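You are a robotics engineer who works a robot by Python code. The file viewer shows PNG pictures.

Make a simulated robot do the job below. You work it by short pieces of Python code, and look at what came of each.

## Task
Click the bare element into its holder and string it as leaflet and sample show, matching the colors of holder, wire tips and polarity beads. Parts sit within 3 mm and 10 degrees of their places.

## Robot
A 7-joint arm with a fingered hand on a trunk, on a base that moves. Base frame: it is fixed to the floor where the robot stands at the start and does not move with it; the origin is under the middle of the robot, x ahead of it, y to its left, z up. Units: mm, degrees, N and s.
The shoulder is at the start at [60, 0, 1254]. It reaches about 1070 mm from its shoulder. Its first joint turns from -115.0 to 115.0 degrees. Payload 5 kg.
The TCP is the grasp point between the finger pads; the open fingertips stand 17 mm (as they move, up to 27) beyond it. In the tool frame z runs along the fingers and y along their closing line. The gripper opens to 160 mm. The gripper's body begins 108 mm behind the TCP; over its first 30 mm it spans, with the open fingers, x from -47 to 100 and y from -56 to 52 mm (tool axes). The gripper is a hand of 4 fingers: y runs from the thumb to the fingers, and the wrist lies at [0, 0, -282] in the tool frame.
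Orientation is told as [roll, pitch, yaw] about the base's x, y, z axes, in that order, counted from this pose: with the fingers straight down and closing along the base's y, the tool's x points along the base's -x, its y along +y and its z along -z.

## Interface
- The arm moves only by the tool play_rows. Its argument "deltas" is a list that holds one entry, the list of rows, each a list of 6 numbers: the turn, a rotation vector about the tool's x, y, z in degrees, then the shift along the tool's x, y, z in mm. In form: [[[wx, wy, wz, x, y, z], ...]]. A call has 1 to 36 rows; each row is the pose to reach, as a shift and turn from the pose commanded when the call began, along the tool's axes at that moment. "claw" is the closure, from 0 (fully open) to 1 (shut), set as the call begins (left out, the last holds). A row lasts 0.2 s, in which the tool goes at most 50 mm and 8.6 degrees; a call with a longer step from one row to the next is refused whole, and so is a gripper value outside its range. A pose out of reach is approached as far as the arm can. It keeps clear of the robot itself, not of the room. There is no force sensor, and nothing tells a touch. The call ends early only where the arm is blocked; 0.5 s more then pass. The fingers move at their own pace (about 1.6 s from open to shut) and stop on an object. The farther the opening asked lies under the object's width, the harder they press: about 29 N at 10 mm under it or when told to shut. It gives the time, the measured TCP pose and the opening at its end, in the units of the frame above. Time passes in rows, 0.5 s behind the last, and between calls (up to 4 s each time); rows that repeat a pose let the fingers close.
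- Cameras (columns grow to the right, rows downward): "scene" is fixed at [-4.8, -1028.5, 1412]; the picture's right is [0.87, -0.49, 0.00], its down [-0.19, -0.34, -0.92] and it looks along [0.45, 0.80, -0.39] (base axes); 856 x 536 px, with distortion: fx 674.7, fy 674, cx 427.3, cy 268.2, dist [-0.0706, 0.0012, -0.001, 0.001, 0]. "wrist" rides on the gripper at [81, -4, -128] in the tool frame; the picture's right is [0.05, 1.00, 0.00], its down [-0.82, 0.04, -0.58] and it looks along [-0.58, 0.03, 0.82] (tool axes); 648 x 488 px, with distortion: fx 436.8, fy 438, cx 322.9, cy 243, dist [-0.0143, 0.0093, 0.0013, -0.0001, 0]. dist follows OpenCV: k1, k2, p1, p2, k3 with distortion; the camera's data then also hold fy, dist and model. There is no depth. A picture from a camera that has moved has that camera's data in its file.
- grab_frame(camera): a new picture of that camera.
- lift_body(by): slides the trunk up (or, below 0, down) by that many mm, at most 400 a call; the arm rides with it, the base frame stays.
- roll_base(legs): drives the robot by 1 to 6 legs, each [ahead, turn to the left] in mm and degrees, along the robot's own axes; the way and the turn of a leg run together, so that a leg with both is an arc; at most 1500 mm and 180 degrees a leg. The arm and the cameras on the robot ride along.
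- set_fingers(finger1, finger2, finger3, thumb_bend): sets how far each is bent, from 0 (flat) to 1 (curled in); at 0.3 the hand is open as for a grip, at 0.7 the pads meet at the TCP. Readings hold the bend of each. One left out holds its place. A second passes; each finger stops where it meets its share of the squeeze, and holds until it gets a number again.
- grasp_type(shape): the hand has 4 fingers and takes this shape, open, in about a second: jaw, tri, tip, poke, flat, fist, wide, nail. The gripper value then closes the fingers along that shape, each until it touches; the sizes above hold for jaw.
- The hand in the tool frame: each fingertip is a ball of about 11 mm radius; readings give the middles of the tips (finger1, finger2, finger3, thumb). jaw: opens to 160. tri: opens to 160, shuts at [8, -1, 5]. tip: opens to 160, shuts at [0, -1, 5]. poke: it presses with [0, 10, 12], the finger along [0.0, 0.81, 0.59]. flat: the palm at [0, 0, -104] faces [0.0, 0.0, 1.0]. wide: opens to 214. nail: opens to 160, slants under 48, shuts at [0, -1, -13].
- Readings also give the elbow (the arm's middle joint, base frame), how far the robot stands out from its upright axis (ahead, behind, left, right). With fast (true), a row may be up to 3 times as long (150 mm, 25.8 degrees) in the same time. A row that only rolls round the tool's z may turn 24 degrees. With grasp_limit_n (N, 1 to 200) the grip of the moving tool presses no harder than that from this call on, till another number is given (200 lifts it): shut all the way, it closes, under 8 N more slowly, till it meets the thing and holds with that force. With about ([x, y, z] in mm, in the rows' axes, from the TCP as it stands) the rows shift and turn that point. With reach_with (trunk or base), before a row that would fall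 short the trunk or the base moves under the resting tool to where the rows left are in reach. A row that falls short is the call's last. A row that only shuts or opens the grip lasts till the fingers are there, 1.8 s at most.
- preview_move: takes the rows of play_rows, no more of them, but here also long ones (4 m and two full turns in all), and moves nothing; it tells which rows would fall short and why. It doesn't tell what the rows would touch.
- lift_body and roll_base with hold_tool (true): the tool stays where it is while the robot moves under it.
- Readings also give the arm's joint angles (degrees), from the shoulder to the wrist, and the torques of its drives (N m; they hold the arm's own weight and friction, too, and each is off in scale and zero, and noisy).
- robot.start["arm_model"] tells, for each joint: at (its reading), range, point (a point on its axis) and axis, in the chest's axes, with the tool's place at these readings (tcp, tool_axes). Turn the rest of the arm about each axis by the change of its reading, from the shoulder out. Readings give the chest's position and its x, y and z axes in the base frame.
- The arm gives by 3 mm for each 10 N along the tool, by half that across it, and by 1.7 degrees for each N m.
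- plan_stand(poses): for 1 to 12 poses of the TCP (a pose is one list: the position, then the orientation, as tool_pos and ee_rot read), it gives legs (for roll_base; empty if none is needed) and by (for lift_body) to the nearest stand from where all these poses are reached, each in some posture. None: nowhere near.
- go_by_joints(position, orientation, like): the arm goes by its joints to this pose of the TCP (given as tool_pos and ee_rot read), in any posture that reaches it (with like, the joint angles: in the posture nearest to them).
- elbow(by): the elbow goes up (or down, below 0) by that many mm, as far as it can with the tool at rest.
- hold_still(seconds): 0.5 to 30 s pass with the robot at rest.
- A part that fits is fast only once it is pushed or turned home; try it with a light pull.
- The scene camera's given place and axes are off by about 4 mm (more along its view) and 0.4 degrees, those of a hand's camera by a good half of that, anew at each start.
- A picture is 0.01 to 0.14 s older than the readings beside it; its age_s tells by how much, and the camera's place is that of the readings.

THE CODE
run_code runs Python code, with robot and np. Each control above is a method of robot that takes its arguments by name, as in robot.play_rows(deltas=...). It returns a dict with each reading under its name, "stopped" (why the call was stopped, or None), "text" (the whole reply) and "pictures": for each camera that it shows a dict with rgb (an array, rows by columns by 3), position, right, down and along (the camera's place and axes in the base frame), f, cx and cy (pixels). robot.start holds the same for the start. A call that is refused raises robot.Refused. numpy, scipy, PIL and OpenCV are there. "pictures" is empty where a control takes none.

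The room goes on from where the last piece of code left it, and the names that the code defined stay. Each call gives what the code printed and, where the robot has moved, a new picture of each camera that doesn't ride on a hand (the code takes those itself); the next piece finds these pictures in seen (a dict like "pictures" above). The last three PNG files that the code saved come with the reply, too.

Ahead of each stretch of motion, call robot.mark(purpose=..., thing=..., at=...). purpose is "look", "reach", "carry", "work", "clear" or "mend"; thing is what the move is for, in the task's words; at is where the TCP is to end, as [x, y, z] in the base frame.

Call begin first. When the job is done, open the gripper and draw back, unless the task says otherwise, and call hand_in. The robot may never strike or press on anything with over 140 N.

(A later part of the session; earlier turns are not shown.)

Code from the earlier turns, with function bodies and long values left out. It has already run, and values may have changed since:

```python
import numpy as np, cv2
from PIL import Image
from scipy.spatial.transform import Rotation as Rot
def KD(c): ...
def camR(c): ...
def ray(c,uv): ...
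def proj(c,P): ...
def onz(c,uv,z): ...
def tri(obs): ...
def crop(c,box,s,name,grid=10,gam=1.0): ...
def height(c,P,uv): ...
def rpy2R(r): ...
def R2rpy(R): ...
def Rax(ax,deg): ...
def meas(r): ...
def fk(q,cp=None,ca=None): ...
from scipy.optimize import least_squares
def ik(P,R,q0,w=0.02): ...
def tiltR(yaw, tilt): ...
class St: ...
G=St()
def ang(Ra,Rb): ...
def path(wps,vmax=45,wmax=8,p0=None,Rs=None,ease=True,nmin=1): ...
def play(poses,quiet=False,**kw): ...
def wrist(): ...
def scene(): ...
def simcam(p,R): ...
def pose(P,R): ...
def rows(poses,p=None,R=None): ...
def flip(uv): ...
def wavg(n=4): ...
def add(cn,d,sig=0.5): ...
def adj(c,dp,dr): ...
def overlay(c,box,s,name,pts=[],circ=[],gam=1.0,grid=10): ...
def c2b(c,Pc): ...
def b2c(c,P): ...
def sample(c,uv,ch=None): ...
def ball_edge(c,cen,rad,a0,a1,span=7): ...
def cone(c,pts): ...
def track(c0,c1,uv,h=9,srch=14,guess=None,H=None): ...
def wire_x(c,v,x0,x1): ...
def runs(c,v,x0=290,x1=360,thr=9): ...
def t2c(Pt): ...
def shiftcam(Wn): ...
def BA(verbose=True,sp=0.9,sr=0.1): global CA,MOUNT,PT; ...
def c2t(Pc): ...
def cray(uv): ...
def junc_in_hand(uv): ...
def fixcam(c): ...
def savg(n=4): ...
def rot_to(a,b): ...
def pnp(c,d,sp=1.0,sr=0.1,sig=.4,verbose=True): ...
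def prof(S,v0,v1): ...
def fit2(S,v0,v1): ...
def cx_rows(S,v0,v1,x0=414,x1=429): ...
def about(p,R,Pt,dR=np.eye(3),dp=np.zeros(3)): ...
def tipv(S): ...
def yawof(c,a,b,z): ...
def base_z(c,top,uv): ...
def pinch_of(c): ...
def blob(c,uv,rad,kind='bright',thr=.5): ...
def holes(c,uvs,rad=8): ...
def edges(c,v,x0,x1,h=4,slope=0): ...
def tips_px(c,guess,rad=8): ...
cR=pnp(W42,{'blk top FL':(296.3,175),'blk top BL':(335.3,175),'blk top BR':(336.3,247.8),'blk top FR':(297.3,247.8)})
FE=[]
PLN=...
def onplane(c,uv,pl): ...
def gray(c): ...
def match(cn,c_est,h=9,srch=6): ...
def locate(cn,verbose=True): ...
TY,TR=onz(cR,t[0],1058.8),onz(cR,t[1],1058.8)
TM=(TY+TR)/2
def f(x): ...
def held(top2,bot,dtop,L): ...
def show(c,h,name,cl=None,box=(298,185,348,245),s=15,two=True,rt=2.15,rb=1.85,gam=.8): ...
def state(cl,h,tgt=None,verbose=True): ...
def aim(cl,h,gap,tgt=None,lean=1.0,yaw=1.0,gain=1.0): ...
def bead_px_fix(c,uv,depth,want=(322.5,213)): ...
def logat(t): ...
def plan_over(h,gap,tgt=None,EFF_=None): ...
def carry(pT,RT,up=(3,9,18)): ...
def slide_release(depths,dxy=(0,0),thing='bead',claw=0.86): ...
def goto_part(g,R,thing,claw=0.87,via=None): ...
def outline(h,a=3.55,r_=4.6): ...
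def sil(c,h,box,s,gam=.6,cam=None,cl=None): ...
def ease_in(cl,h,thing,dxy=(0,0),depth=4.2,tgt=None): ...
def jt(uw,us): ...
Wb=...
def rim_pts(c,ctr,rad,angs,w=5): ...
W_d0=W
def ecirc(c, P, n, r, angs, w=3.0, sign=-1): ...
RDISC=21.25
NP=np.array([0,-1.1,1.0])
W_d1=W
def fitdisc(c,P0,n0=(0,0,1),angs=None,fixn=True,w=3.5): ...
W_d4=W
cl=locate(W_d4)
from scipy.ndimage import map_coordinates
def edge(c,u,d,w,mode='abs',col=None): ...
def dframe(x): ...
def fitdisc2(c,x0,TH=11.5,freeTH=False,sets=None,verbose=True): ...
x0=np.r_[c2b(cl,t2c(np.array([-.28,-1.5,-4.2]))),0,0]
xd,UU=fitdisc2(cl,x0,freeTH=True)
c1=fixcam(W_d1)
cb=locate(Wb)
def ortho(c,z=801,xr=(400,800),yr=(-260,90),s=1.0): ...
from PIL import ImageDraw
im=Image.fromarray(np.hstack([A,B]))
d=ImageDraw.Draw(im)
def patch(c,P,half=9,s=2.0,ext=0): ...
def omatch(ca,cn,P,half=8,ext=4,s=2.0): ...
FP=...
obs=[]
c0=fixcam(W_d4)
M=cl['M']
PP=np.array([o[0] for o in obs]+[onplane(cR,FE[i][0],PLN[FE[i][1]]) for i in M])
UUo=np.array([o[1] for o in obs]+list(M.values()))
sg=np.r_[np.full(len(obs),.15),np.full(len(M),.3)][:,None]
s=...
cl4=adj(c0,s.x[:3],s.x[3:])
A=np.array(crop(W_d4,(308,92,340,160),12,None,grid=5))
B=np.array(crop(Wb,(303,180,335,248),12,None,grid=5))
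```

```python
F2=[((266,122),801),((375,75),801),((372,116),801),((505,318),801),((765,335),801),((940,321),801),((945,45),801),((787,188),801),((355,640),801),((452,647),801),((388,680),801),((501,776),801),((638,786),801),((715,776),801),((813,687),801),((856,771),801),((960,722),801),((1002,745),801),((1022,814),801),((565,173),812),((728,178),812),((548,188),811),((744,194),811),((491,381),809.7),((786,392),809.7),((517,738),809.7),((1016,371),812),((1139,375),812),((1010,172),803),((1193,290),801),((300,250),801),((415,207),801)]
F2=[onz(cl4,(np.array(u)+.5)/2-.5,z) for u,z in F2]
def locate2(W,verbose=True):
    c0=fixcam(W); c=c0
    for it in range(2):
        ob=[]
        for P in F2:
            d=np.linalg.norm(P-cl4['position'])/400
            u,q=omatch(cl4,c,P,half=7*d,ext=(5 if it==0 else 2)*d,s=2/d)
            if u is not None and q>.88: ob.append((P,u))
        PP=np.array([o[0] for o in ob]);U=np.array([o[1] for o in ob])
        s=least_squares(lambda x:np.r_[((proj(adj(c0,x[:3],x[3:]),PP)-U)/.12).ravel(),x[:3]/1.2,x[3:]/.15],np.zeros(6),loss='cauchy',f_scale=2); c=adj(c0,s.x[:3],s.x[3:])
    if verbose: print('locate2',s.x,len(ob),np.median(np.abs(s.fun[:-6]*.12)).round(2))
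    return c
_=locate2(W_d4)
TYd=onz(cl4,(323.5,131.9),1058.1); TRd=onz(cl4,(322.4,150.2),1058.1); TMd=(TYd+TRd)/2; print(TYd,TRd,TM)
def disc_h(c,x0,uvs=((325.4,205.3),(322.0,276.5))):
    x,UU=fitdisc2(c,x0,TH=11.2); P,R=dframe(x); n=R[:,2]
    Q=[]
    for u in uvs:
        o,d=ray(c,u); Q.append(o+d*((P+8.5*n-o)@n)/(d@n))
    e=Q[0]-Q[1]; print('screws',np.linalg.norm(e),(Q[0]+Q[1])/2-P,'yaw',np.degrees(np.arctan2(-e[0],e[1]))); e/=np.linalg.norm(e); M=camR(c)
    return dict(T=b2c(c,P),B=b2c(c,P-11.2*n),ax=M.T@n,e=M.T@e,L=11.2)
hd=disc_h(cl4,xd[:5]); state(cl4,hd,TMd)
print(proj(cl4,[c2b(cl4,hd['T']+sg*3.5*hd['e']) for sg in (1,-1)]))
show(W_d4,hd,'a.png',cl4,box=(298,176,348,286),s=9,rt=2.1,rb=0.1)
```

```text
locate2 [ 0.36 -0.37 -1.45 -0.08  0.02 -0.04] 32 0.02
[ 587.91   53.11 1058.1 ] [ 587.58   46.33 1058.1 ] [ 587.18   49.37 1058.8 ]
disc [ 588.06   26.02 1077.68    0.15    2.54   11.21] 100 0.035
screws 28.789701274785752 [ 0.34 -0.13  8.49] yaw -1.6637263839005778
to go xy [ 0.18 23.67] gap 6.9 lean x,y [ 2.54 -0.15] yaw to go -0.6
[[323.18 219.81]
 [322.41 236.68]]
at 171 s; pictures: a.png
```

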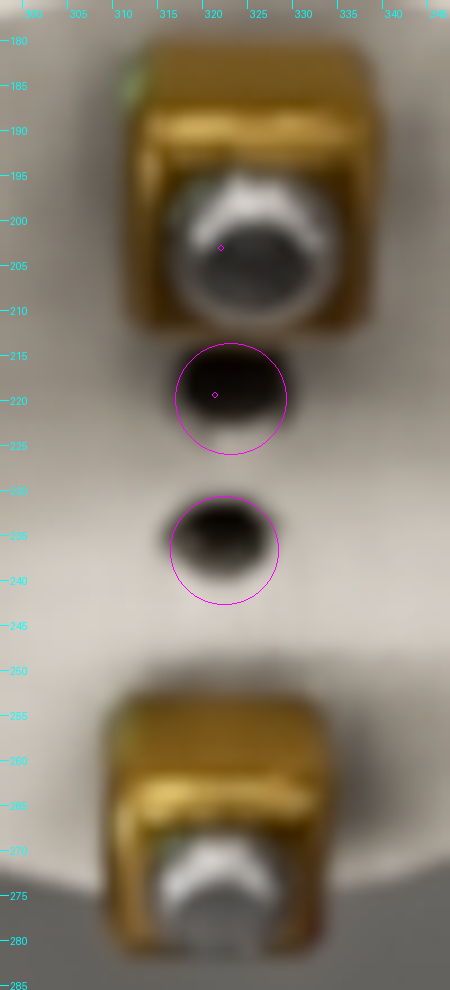

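```python
p,R=aim(cl4,hd,3.2,tgt=TMd); p=p+[0,-0.7,0]; print(p-G.p,ang(R,G.R))
robot.mark(purpose='carry',thing='disc',at=[float(x) for x in p])
ps=path([(p+[0,-4,2.5],R),(p,R)],vmax=14)
r=play(ps)
W=wavg(8); W_d5=W; cl=locate2(W)
def redisc(cl,h):
    P=c2b(cl,h['T']); n=camR(cl)@h['ax']; x0=np.r_[P,np.degrees(-n[1]),np.degrees(n[0])]
    x,UU=fitdisc2(cl,x0,TH=11.2); P2,R=dframe(x); n2=R[:,2]; M=camR(cl)
    h2=dict(h); h2.update(T=b2c(cl,P2),B=b2c(cl,P2-11.2*n2),ax=M.T@n2); print('slip',P2-P); return h2
state(cl,hd,TMd); hd5=redisc(cl,hd); state(cl,hd5,TMd)
overlay(W,(250,60,400,290),5,'a.png',pts=list(proj(cl,[c2b(cl4,b2c(cl4,onz(cl4,(324.0,104.2),1027))),onz(cl4,(325.5,60),965)])),circ=[],grid=10,gam=.8)
S=savg(6); crop(S,(395,160,450,215),12,'b.png',grid=5,gam=.7)
```

```text
[-0.12 22.97 -3.63] 2.6114588938497265
t 171.8 pos [ 588.5   49.4 1071. ] err [ 0.43  0.79 -1.77] rot err [-0.05  0.05  0.08] w 32.9 q [48.5, 44.3, 72.0, 112.2, -71.4, 69.9, 30.4] stop None
locate2 [ 1.23  0.19 -1.12 -0.13  0.02 -0.02] 27 0.08
to go xy [-1.34  1.51] gap 3.0 lean x,y [-0.41 -0.14] yaw to go -0.1
disc [ 589.02   48.17 1073.78    0.08   -0.3    11.22] 100 0.04
slip [ 0.02 -0.02 -0.04]
to go xy [-1.33  1.54] gap 3.0 lean x,y [-0.3  -0.08] yaw to go -0.1
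at 172 s; pictures: scene, a.png, b.png
```

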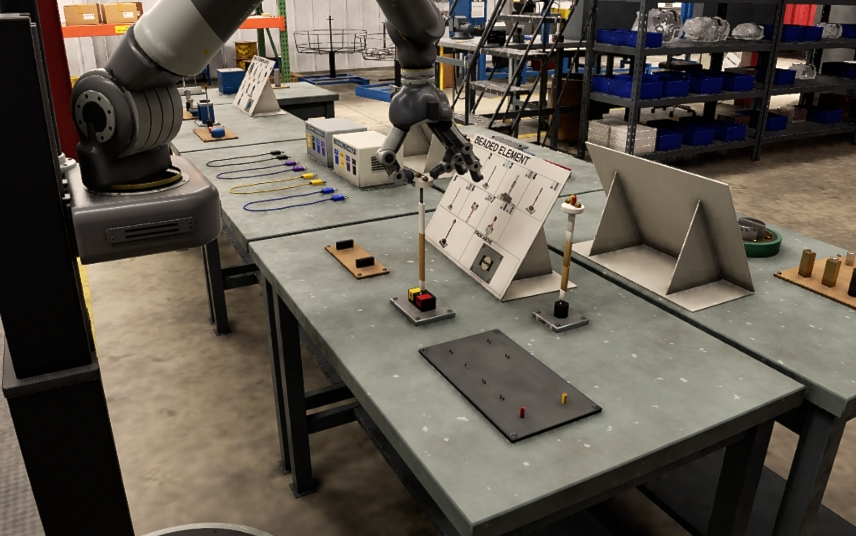

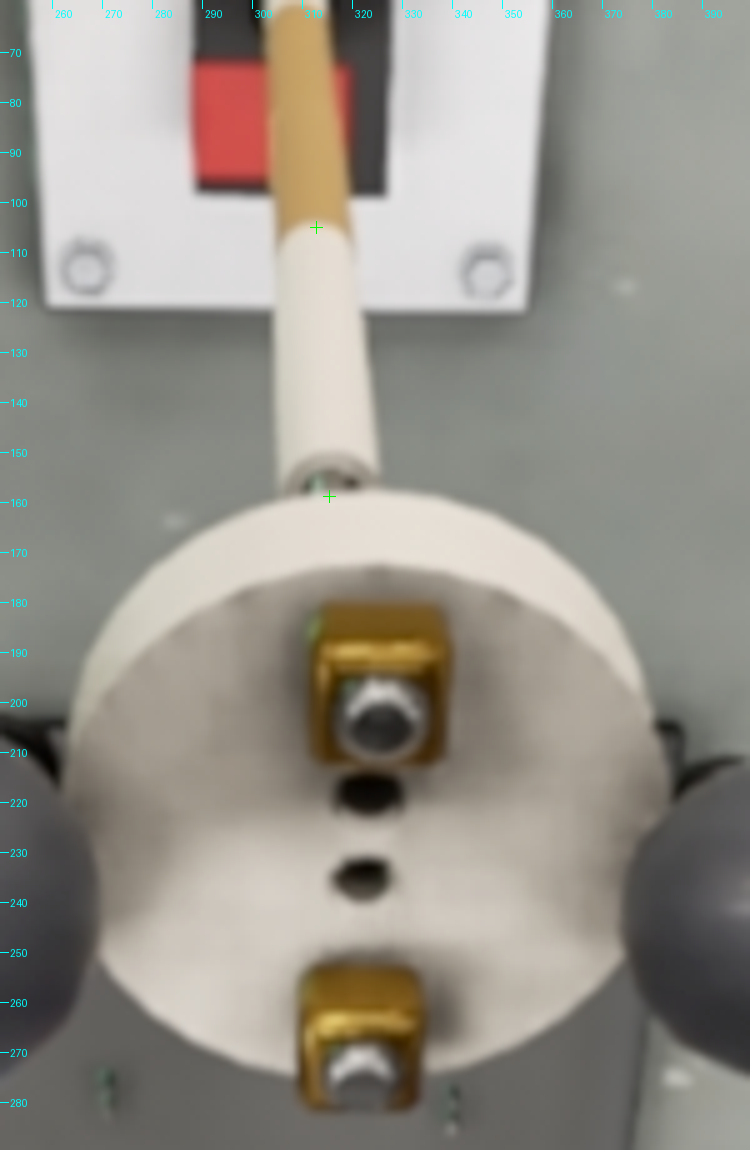

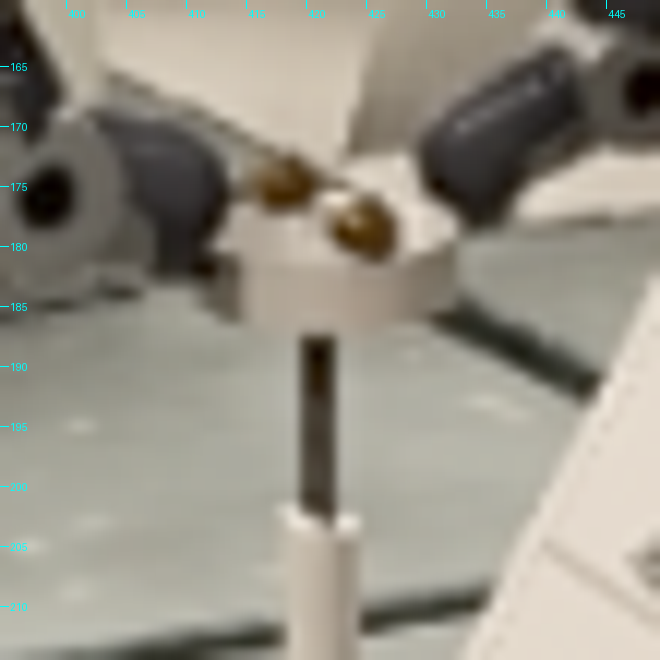

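```python
p,R=aim(cl,hd5,2.0,tgt=TMd,lean=0,yaw=0,gain=.7); print(p-G.p)
r=play([(p,R)])
W=wavg(8); W_d6=W; cl=locate2(W); hd6=redisc(cl,hd5); state(cl,hd6,TMd)
overlay(W,(250,60,400,290),4,'a.png',pts=list(proj(cl,[onz(cl4,(324.0,104.2),1027),onz(cl4,(325.5,60),965)])),circ=[],grid=10,gam=.8)
S=savg(8); crop(S,(395,160,450,215),12,'b.png',grid=5,gam=.7)
```

```text
[-0.93  1.08 -0.98]
t 172.3 pos [ 587.4   50.5 1069.4] err [ 0.26  0.82 -2.4 ] rot err [-0.05  0.05  0.08] w 32.9 q [48.4, 44.4, 71.9, 112.3, -71.4, 69.8, 30.7] stop None
locate2 [ 0.62  0.28 -0.81 -0.06  0.05 -0.06] 27 0.1
disc [ 588.26   49.26 1072.46    0.01   -0.38   11.21] 99 0.034
slip [-0.01 -0.06 -0.09]
to go xy [-0.59  0.46] gap 1.7 lean x,y [-0.38 -0.01] yaw to go -0.1
at 172 s; pictures: scene, a.png, b.png
```

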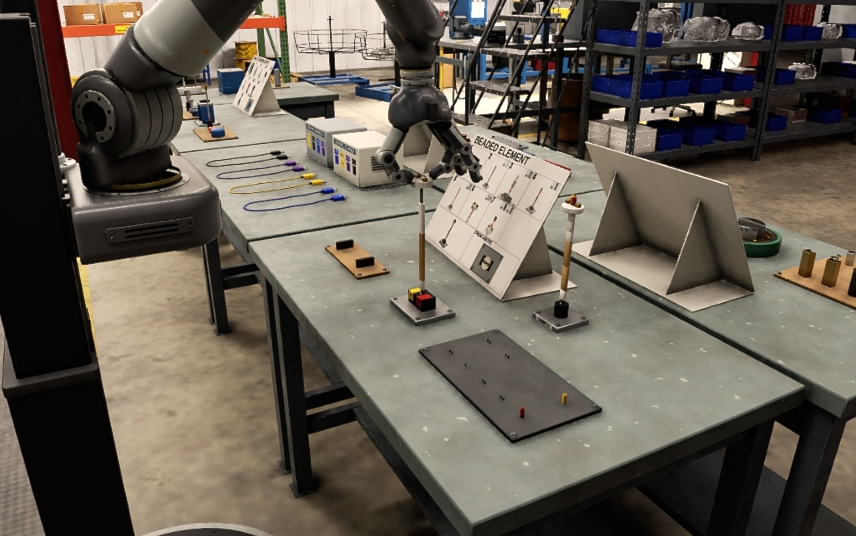

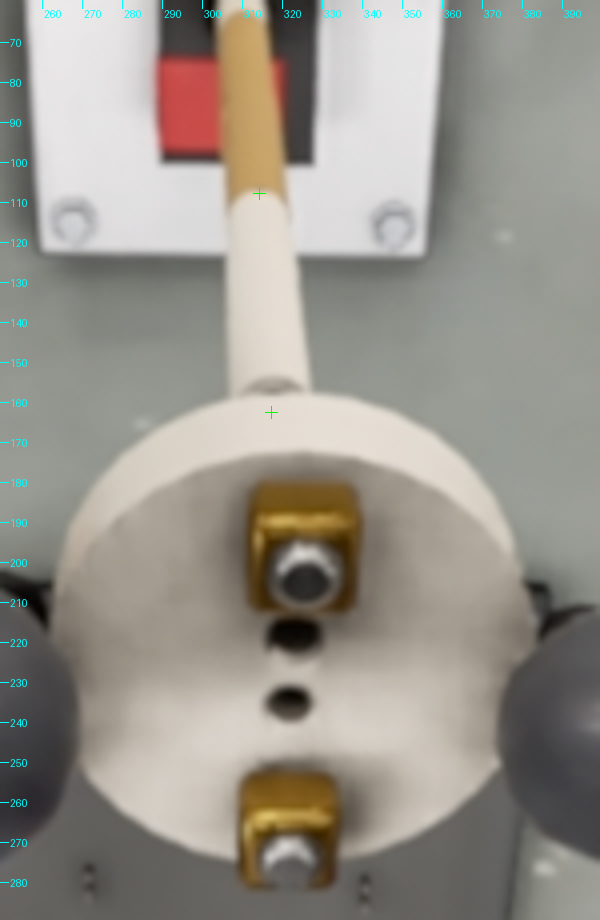

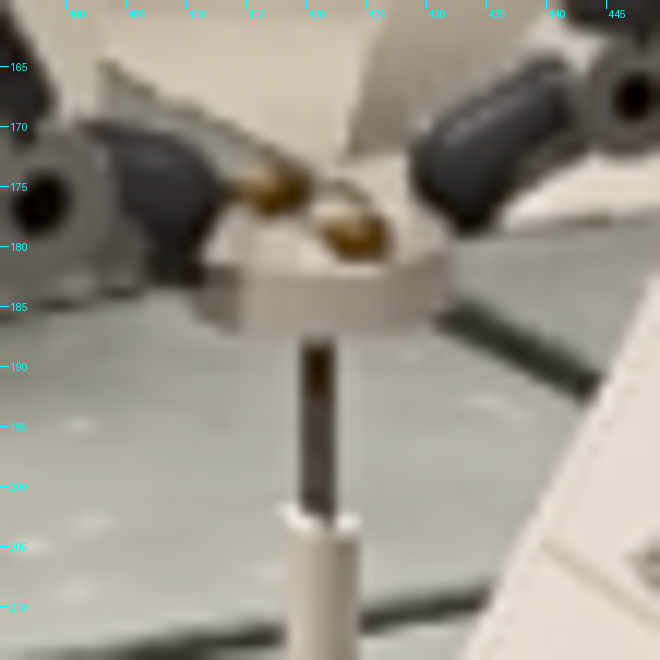

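```python
robot.mark(purpose='work',thing='disc onto the wires',at=[float(x) for x in G.p-[0,0,30]])
t0=np.array(G.last['joint torques']); p1=G.p+[-0.4,0.25,0]
r=play([(p1-[0,0,d],G.R) for d in (1.2,3.2,5.4)]); print('torque change',np.array(r['joint torques'])-t0)
W=wavg(8); W_d7=W; cl=locate2(W); hd7=redisc(cl,hd6); state(cl,hd7,TMd)
overlay(W,(250,60,400,290),4,'a.png',pts=list(proj(cl,[onz(cl4,(324.0,104.2),1027),onz(cl4,(325.5,60),965)])),circ=[],grid=10,gam=.8)
S=savg(8); crop(S,(395,160,450,215),12,'b.png',grid=5,gam=.7)
```

```text
t 173.3 pos [ 587.4   50.8 1064.4] err [ 0.66  0.87 -2.  ] rot err [-0.05  0.05  0.08] w 32.9 q [48.2, 44.6, 71.4, 112.7, -71.7, 69.1, 31.3] stop None
torque change [-0.38  0.16 -0.15  0.18  0.06 -0.01 -0.04]
locate2 [ 1.38 -0.28 -0.5  -0.07 -0.    0.02] 27 0.08
disc [ 586.99   49.11 1067.16   -0.03   -0.27   11.21] 99 0.041
slip [-0.    0.04  0.07]
to go xy [0.7  0.62] gap -3.6 lean x,y [-0.27  0.03] yaw to go -0.1
at 173 s; pictures: scene, a.png, b.png
```

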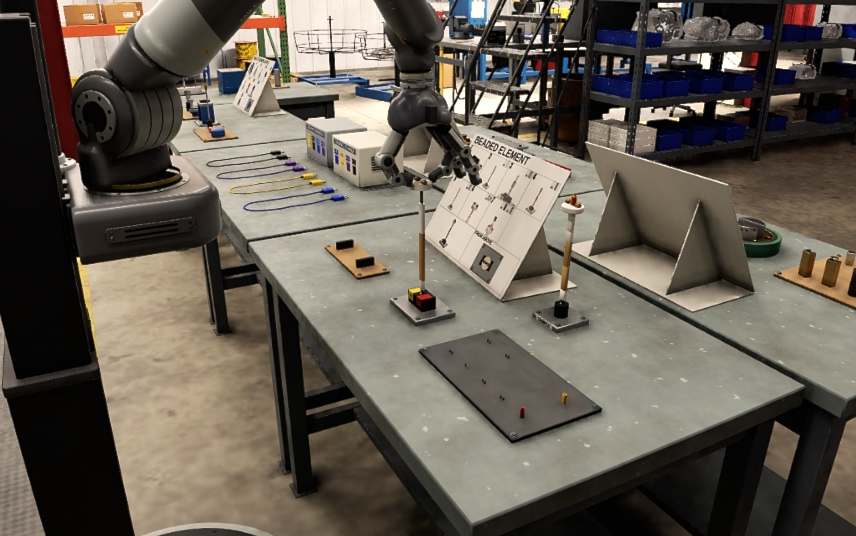

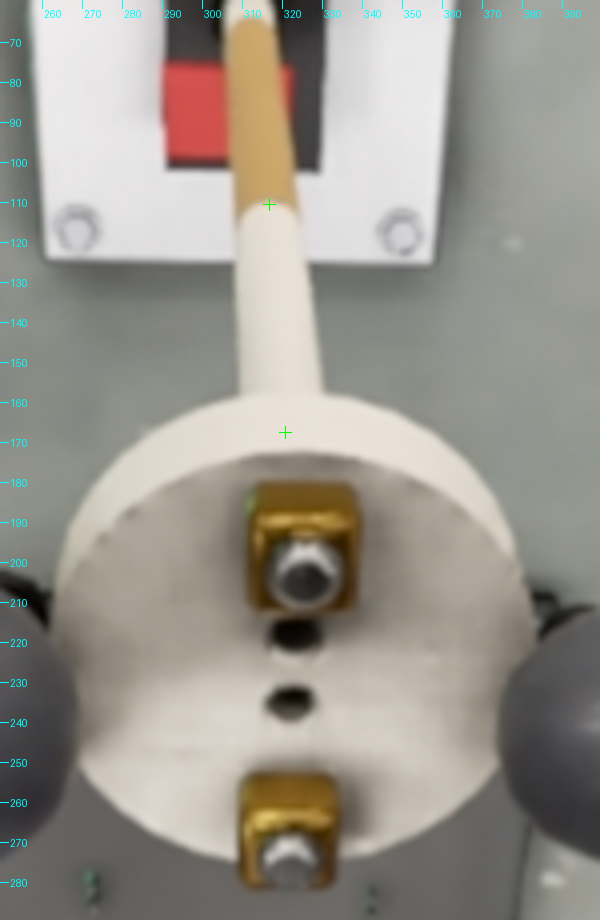

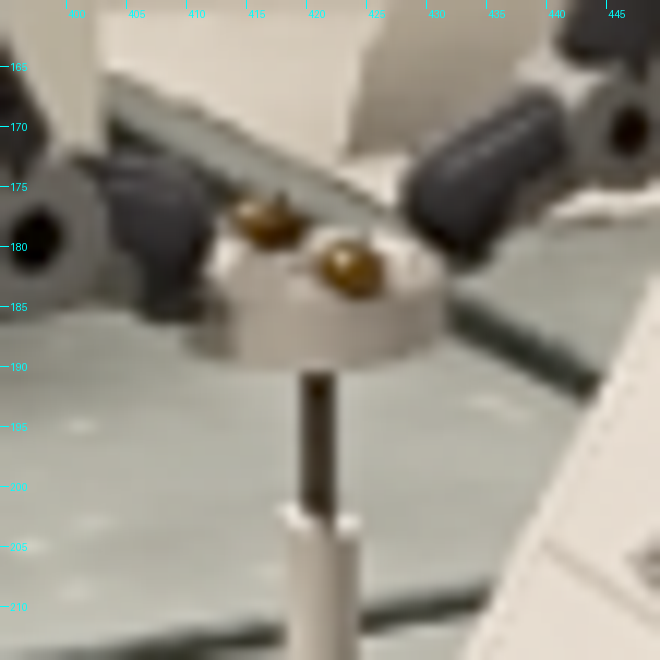

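```python
p1=G.p+[0.4,0.4,0]
r=play([(p1-[0,0,d],G.R) for d in (3,8,13,16)]); print('torque change',np.array(r['joint torques'])-t0)
W=wavg(6); W_d8=W; cl=locate2(W); hd8=redisc(cl,hd7); state(cl,hd8,TMd)
overlay(W,(250,100,400,290),5,'a.png',pts=list(proj(cl,[TYd,TRd])),circ=[],grid=10,gam=.8)
S=savg(8); crop(S,(395,165,450,220),12,'b.png',grid=5,gam=.7)
```

```text
t 174.5 pos [ 586.8   50.2 1048.9] err [-0.34 -0.13 -1.5 ] rot err [-0.04  0.15 -0.02] w 32.2 q [47.1, 45.6, 69.7, 113.3, -72.7, 67.3, 33.0] stop None
torque change [ 0.11  0.31 -0.23  1.6   0.35  0.29 -0.02]
locate2 [ 1.36  0.18 -1.54  0.01 -0.01 -0.11] 26 0.09
disc [ 586.69   48.81 1049.27    2.71   -2.43   11.21] 96 0.039
slip [-0.94 -0.25 -1.89]
to go xy [0.58 0.38] gap -21.5 lean x,y [-2.43 -2.71] yaw to go -0.1
at 176 s; pictures: scene, a.png, b.png
```

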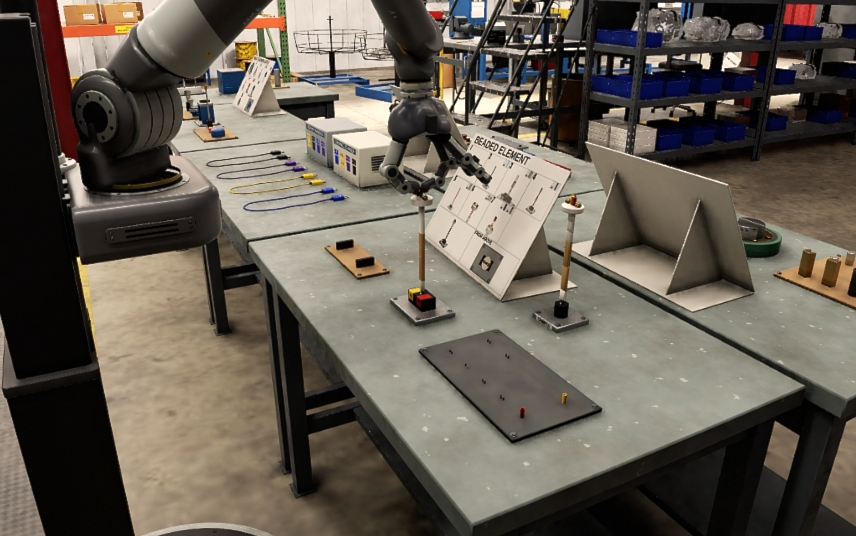

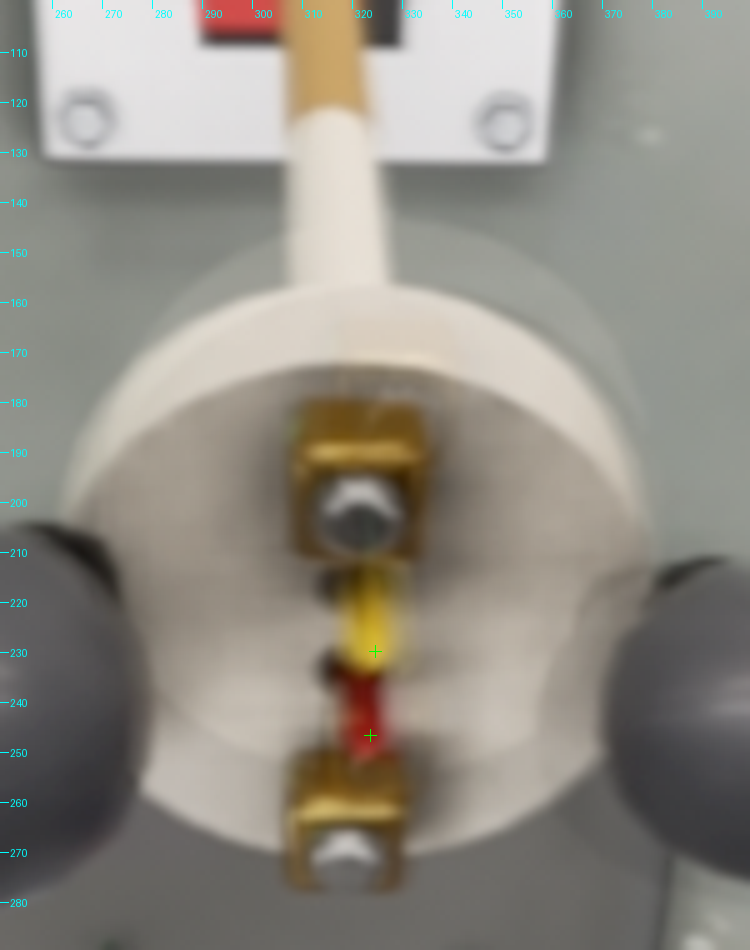

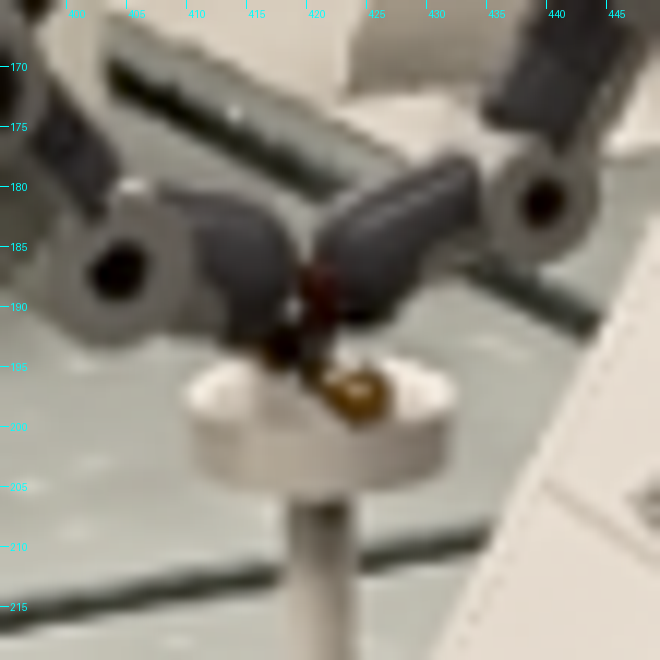

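```python
Wx=wavg(3); crop(Wx,(250,100,400,290),4,'c.png',grid=10,gam=.8)
robot.mark(purpose='clear',thing='disc',at=[float(x) for x in G.p])
r=play([(G.p,G.R)],claw=0.72,grasp_limit_n=8); print(r['fingertips'],r['joint torques'])
W=wavg(6); W_d9=W; cl=locate2(W)
overlay(W,(250,100,400,290),5,'a.png',pts=list(proj(cl,[TYd,TRd])),circ=[],grid=10,gam=.8)
S=savg(8); crop(S,(385,165,460,330),6,'b.png',grid=5,gam=.7); print(tipv(S))
```

```text
t 177.2 pos [ 586.6   49.6 1049.5] err [-0.54 -0.73 -0.9 ] rot err [-0.04  0.15 -0.02] w 47.2 q [47.1, 45.7, 69.6, 113.3, -72.8, 67.2, 33.0] stop None
[[29.8, 124.4, -14.6], [0.1, 33.6, -12.7], [-29.7, 122.7, -14.4], [0.2, -35.2, -13.1]] [-0.14, -11.42, 9.84, -6.53, 0.02, 0.12, 0.15]
locate2 [ 0.6  -0.5  -1.32 -0.09 -0.05  0.1 ] 25 0.09
(np.float64(193.35326086956522), np.float64(421.8383152173913))
at 177 s; pictures: scene, c.png, a.png, b.png
```

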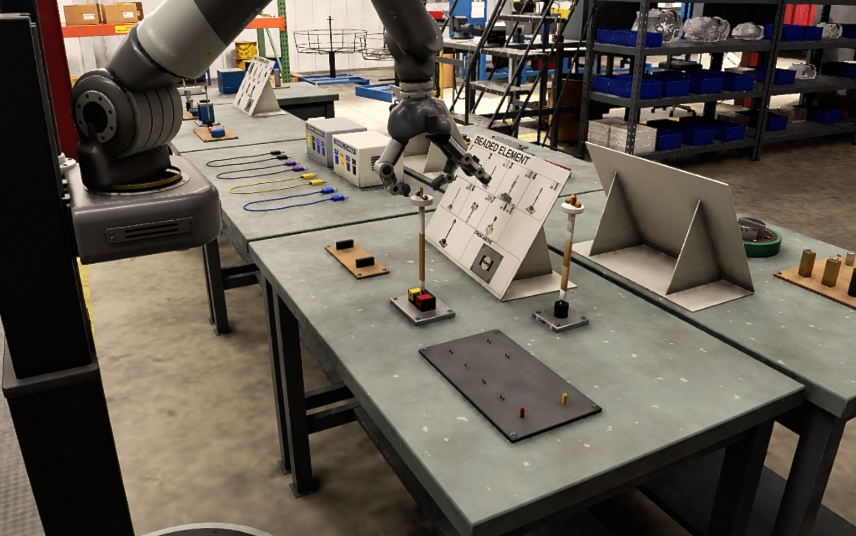

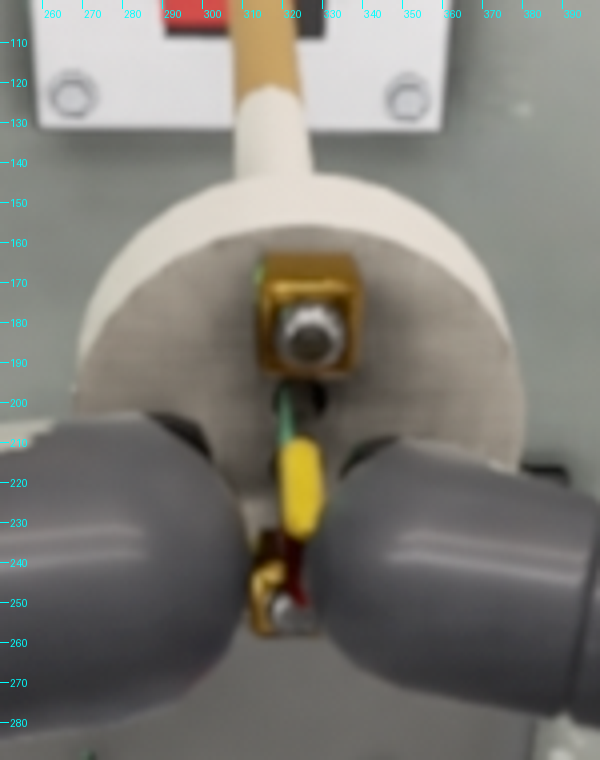

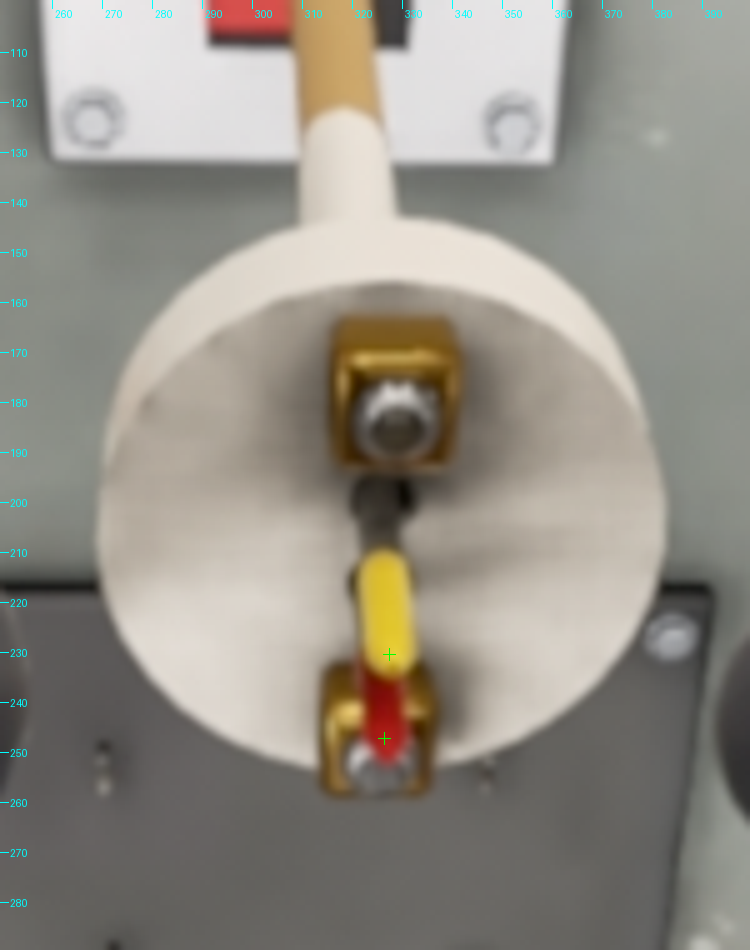

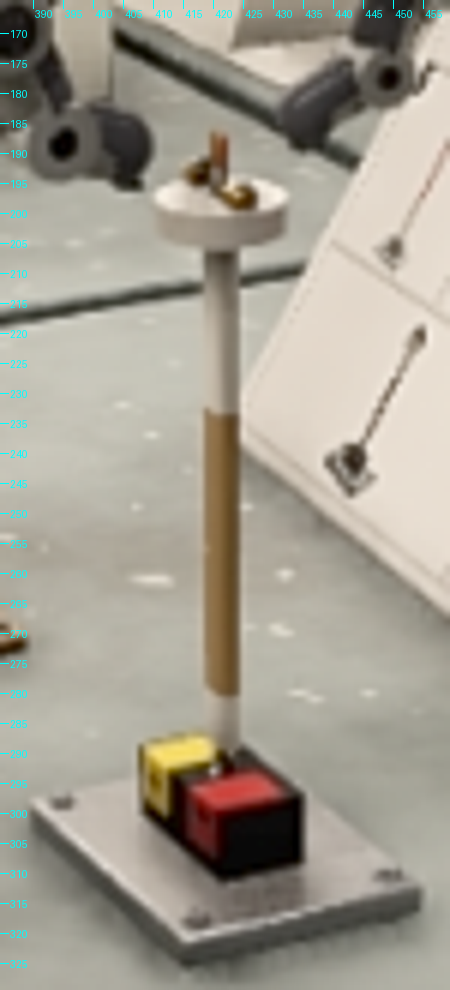

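```python
xs,_=fitdisc2(cl,np.r_[587.7,49.7,1038.6,0,0],TH=11.2,sets=[(0,list(range(20,165,4))),(0,list(range(165,250,4))),(0,list(range(-70,20,4))),(1,list(range(25,75,4))+list(range(110,160,4)))])
RP=tiltR(267.8,0)
g=np.array([535.4,-359.7,846.0]); pH=g-RP@NP
ps=path([(G.p+[0,-30,14],RP),(np.array([560,-200,990.]),RP),(pH+[0,4,35],RP),(pH,RP)],vmax=42)
t=robot.preview_move(deltas=[rows(ps)])['text']; print(len(ps),t); assert t.startswith('every')
robot.mark(purpose='reach',thing='red polarity bead',at=[536.5,-359.7,811.])
r=play(ps)
W=wavg(8); W_r0=W; c=fixcam(W)
print(proj(c,[PT['redtop'],PT['yeltop'],PT['redtop']*[1,1,0]+[0,0,808.3],PT['yeltop']*[1,1,0]+[0,0,808.3]]))
Image.fromarray((255*(W['rgb']/255.)**.7).astype(np.uint8)).resize((1296,976),Image.BICUBIC).save('b.png')
u=proj(c,[PT['redtop']])[0].astype(int); v=proj(c,[PT['yeltop']])[0].astype(int)
A=np.array(crop(W,(u[0]-22,u[1]-42,u[0]+22,u[1]+18),14,None,grid=5,gam=.7)); B=np.array(crop(W,(v[0]-32,v[1]-42,v[0]+22,v[1]+18),14,None,grid=5,gam=.7)); Image.fromarray(np.hstack([A,B])).save('a.png')
```

```text
disc [ 588.5    48.5  1036.81    0.4    -0.07   11.22] 108 0.033
14 every row is in reach
fingertips at the last pose, as now bent (base frame): [[661.0, -334.0, 861.0], [568.0, -361.0, 858.0], [657.0, -394.0, 860.0], [501.0, -358.0, 859.0]]
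t 180.5 pos [ 535.9 -358.3  846.7] err [-0.6   1.44 -0.3 ] rot err [0.11 0.3  0.1 ] w 42.8 q [73.3, 68.9, 49.4, 94.0, -81.4, 58.4, -9.4] stop None
[[324.9  195.2 ]
 [526.57 203.95]
 [325.02 176.05]
 [511.97 184.36]]
at 180 s; pictures: scene, b.png, a.png
```

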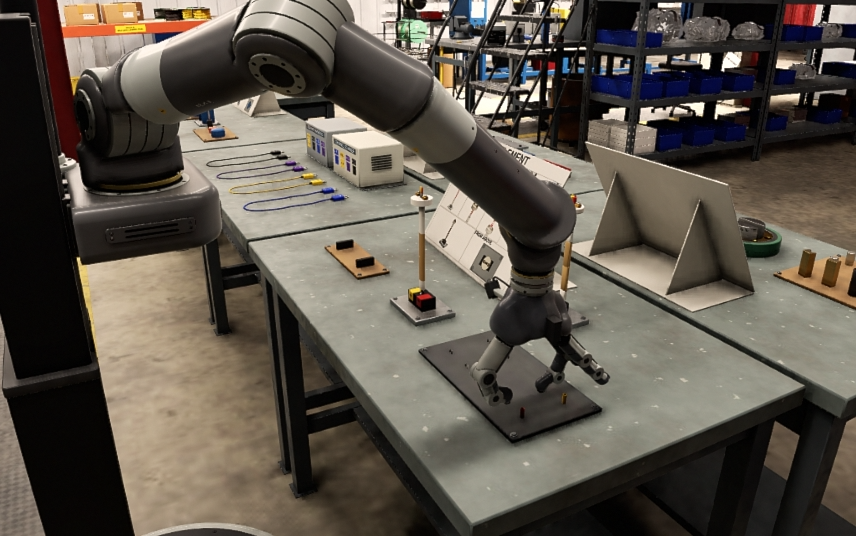

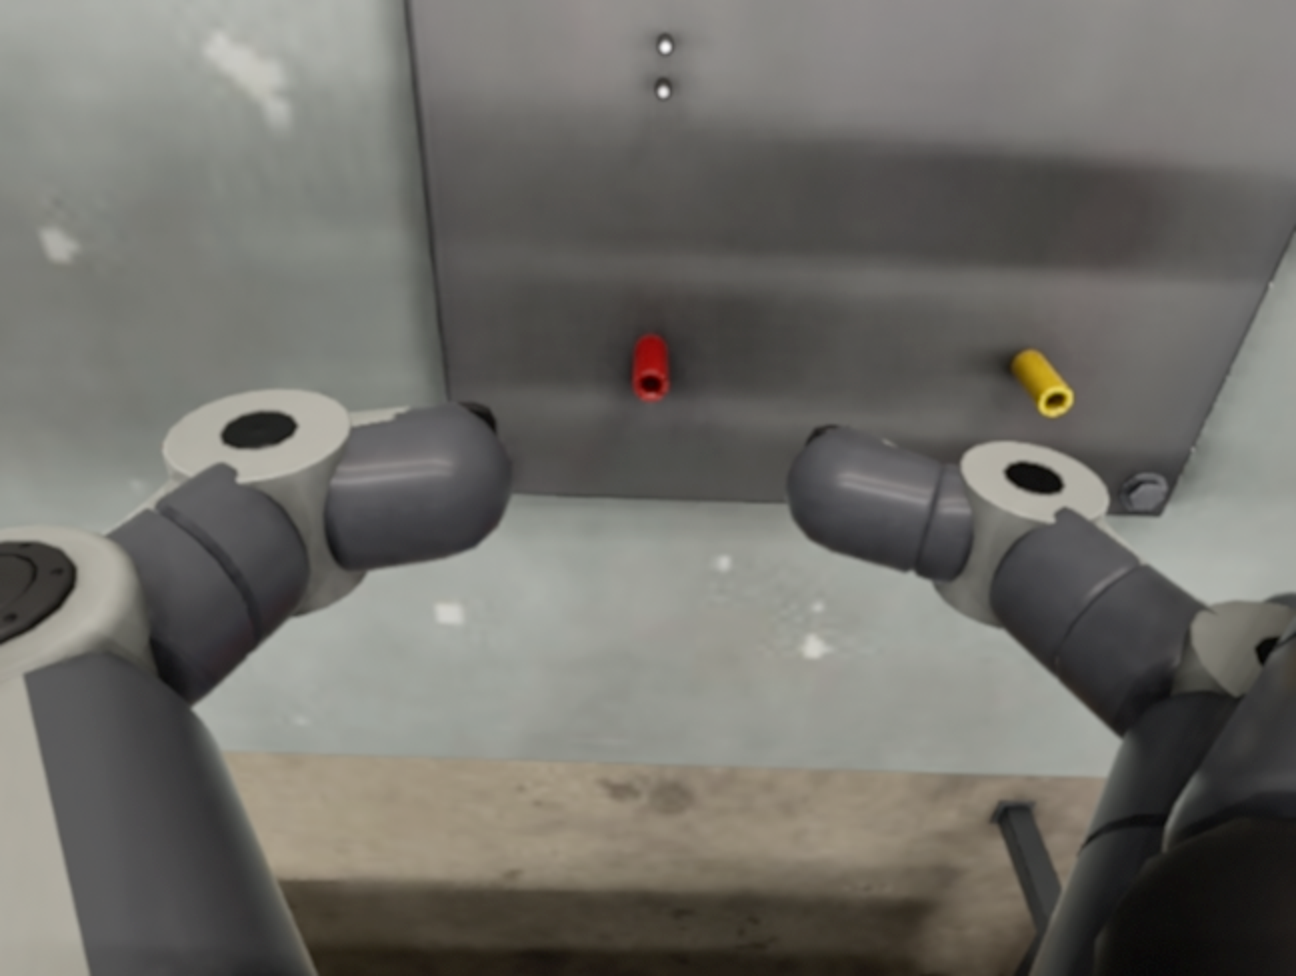

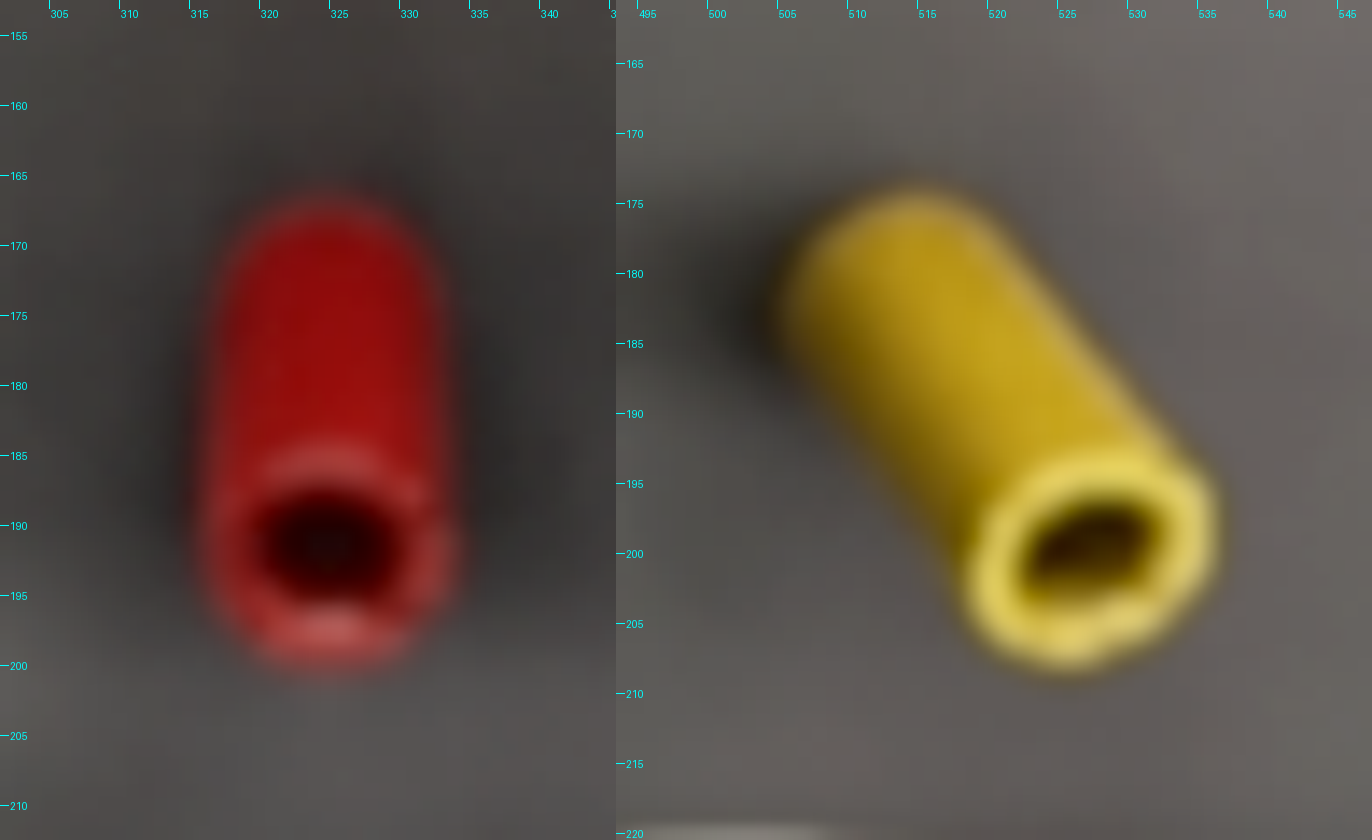

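```python
c=fixcam(W_r0)
def cyl_sil(c,B,T,r):
    a=(T-B)/np.linalg.norm(T-B); u=np.cross(a,[0,1,0.01]); u/=np.linalg.norm(u); v=np.cross(a,u); t=np.radians(np.arange(0,360,6))
    ring=r*(np.outer(np.cos(t),u)+np.outer(np.sin(t),v)); return proj(c,np.r_[B+ring,T+ring])
def fit_cyl(c,x0,mk,prior,box=None,w=2.0,skip=None):
    x=np.array(x0,float)
    for it in range(3):
        H=cv2.convexHull(np.float32(cyl_sil(c,*mk(x)))).reshape(-1,2); Hc=np.r_[H,H[:1]]; s_=np.r_[0,np.cumsum(np.linalg.norm(np.diff(Hc,axis=0),axis=1))]
        ss=np.arange(0,s_[-1],1.3); Q=np.c_[np.interp(ss,s_,Hc[:,0]),np.interp(ss,s_,Hc[:,1])]; Tn=np.roll(Q,-1,0)-np.roll(Q,1,0); N=np.c_[Tn[:,1],-Tn[:,0]]; N/=np.linalg.norm(N,axis=1)[:,None]
        U=[]
        for q,n in zip(Q,N):
            if skip is not None and skip(q): continue
            u,g=edge(c,q,n,w if it==0 else 1.2)
            if g>5: U.append(u)
        U=np.array(U)
        def res(y):
            H=cv2.convexHull(np.float32(cyl_sil(c,*mk(y)))*1.0).reshape(-1,2).astype(float); P=cyl_sil(c,*mk(y)); from scipy.spatial import ConvexHull
            E=ConvexHull(P).equations; return np.r_[(U@E[:,:2].T+E[:,2]).max(1)/.15,prior(y)]
        s=least_squares(res,x,loss='cauchy',f_scale=2,diff_step=None,x_scale=1.0); x=s.x
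    return x,U,np.median(np.abs(s.fun[:len(U)]))*.15
res={}
for nm,uv in (('red',(325.0,192.3)),('yel',(527.4,200.6))):
    T=onz(c,uv,824.2)
    x,U,e=fit_cyl(c,[T[0],T[1],15.9,3.5],lambda y:(np.array([y[0],y[1],808.3]),np.array([y[0],y[1],808.3+y[2]]),y[3]),lambda y:np.zeros(1))
    print(nm,x,e); res[nm]=(x,U)
print(np.linalg.norm(res['red'][0][:2]-res['yel'][0][:2]))
# same from the picture above the disc
c2=fixcam(W_d0); T=onz(c2,(331.5,335.5),824.2)
print(fit_cyl(c2,[T[0],T[1],15.9,3.5],lambda y:(np.array([y[0],y[1],808.3]),np.array([y[0],y[1],808.3+y[2]]),y[3]),lambda y:np.zeros(1))[::2])
print('red top in W_d0',onz(c2,(167.3,301.5),824.2))
for nm,ua,ub in (('pin1',(332.3,22.8),(190.5,172.8)),('pin2',(331.2,45),(188.3,187.3))): print(nm,onz(c,ua,815),onz(c2,ub,815))
print('screw',onz(c,(572,245),810.5),onz(c2,(379.5,380),810.5))
```

```text
red [ 535.42 -358.97   15.49    3.42] 0.15107255240498318
yel [ 615.7  -360.73   16.11    3.25] 0.10725999168403177
80.30426864629531
(array([ 614.9 , -362.49,   15.89,    3.37]), np.float64(0.053689096298739976))
red top in W_d0 [ 535.82 -360.96  824.2 ]
pin1 [ 536.88 -300.03  815.  ] [ 537.02 -300.68  815.  ]
pin2 [ 536.69 -306.92  815.  ] [ 536.84 -307.34  815.  ]
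screw [ 650.31 -391.51  810.5 ] [ 649.81 -393.31  810.5 ]
at 180 s; pictures: none, as the robot has not moved
```

```python
LP=15.8; RPB=3.35
PT['redtop']=np.array([535.4,-359.0,824.1]); PT['yeltop']=np.array([615.6,-360.9,824.1])
g=np.array([535.9,-360.0,809.6]); p=g-RP@NP
r=play([(p+[0,0,d],RP) for d in (28,16,6,0)],claw=0.89,grasp_limit_n=8); print(r['fingertips'],r['joint torques'])
W=wavg(8); W_r1=W; c=fixcam(W); pm,Rm=meas(r)
T=onz(c,proj(c,[PT['redtop']])[0],824.1); print(proj(c,[T]))
crop(W,(270,185,380,285),10,'a.png',grid=10,gam=.6)
```

```text
t 181.7 pos [ 536.6 -360.8  809.9] err [-0.4  -0.76 -0.7 ] rot err [0.11 0.2  0.1 ] w 20.3 q [71.5, 72.3, 46.9, 91.5, -82.3, 55.7, -8.3] stop None
[[29.8, 122.7, -12.8], [0.3, 18.1, -12.5], [-29.9, 121.5, -11.8], [0.3, -23.1, -14.6]] [0.64, -17.71, 10.3, -3.99, 0.12, 0.15, 0.21]
[[319.09 241.02]]
at 182 s; pictures: scene, a.png
```

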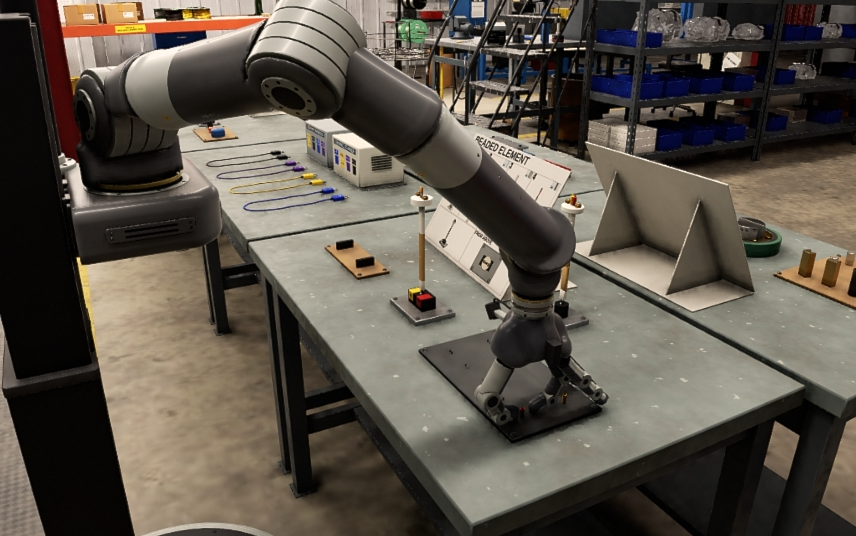

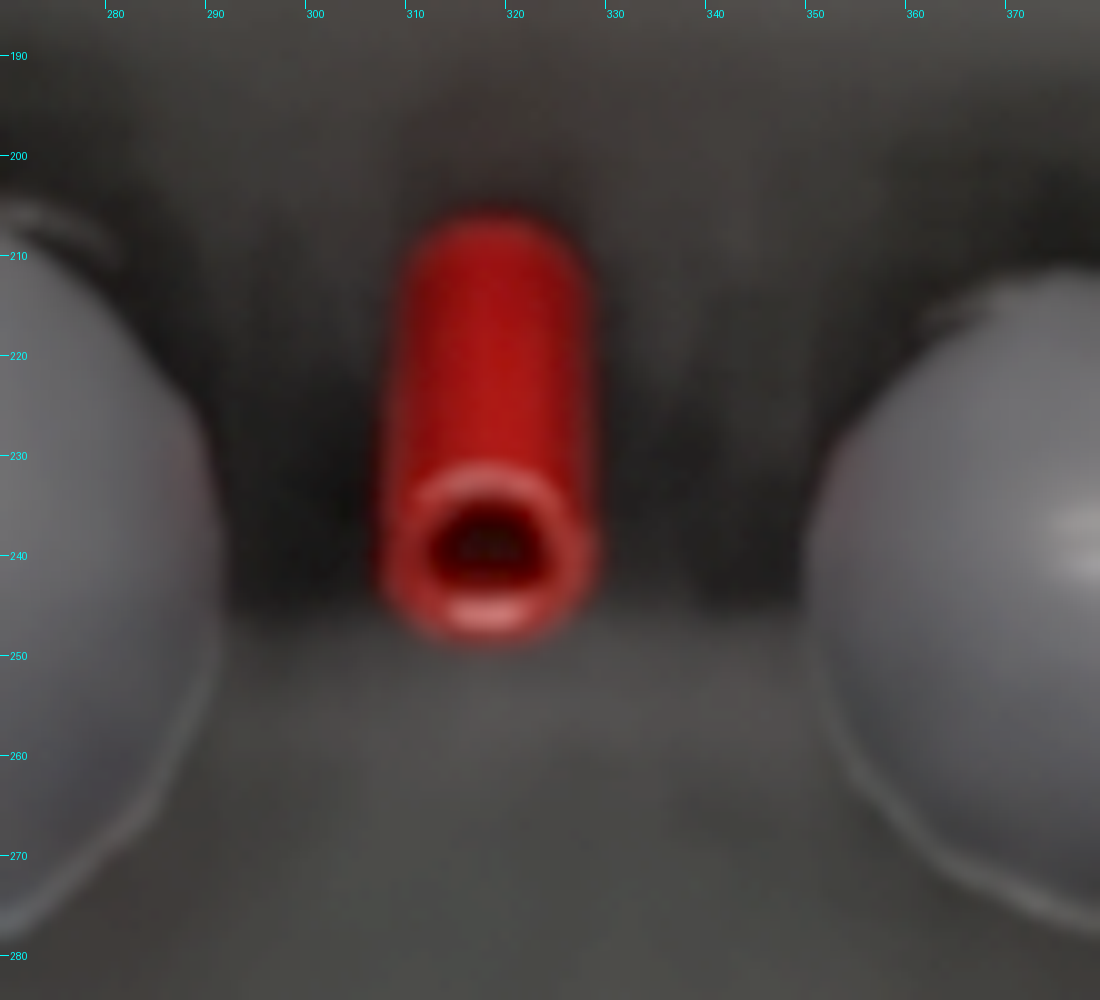

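```python
def standing(W,uv):
    c=fixcam(W); T=onz(c,uv,824.1)
    x,U,e=fit_cyl(c,[T[0],T[1]],lambda y:(np.array([y[0],y[1],808.3]),np.array([y[0],y[1],824.1]),RPB),lambda y:np.zeros(1))
    T=np.r_[x,824.1]; print('bead',T,'in tool',c2t(b2c(c,T)),'px',proj(c,[T])[0],round(e,2)); return T,c
T,c=standing(W_r1,(318.3,240))
r=play([(G.p+[-1.0,0.9,0.0],G.R)]); print(r['fingertips'],r['joint torques'])
W=wavg(6); W_r2=W; T,c=standing(W,proj(fixcam(W),[T])[0])
crop(W,(270,185,380,285),10,'a.png',grid=10,gam=.6)
```

```text
bead [ 535.09 -358.78  824.1 ] in tool [  2.05  -2.7  -15.26] px [318.13 240.44] 0.2
t 183.1 pos [ 536.3 -359.   809.4] err [ 0.3   0.14 -1.2 ] rot err [0.11 0.2  0.1 ] w 18.3 q [71.6, 72.1, 46.8, 92.0, -82.4, 55.4, -7.8] stop None
[[29.3, 125.3, -14.5], [0.4, 19.5, -11.7], [-29.7, 125.1, -14.7], [0.1, -22.4, -14.0]] [-0.15, -17.19, 10.0, -3.99, 0.23, 0.27, 0.15]
bead [ 534.89 -359.63  824.1 ] in tool [ -0.19  -1.31 -15.55] px [322.1  246.78] 0.2
at 183 s; pictures: scene, a.png
```

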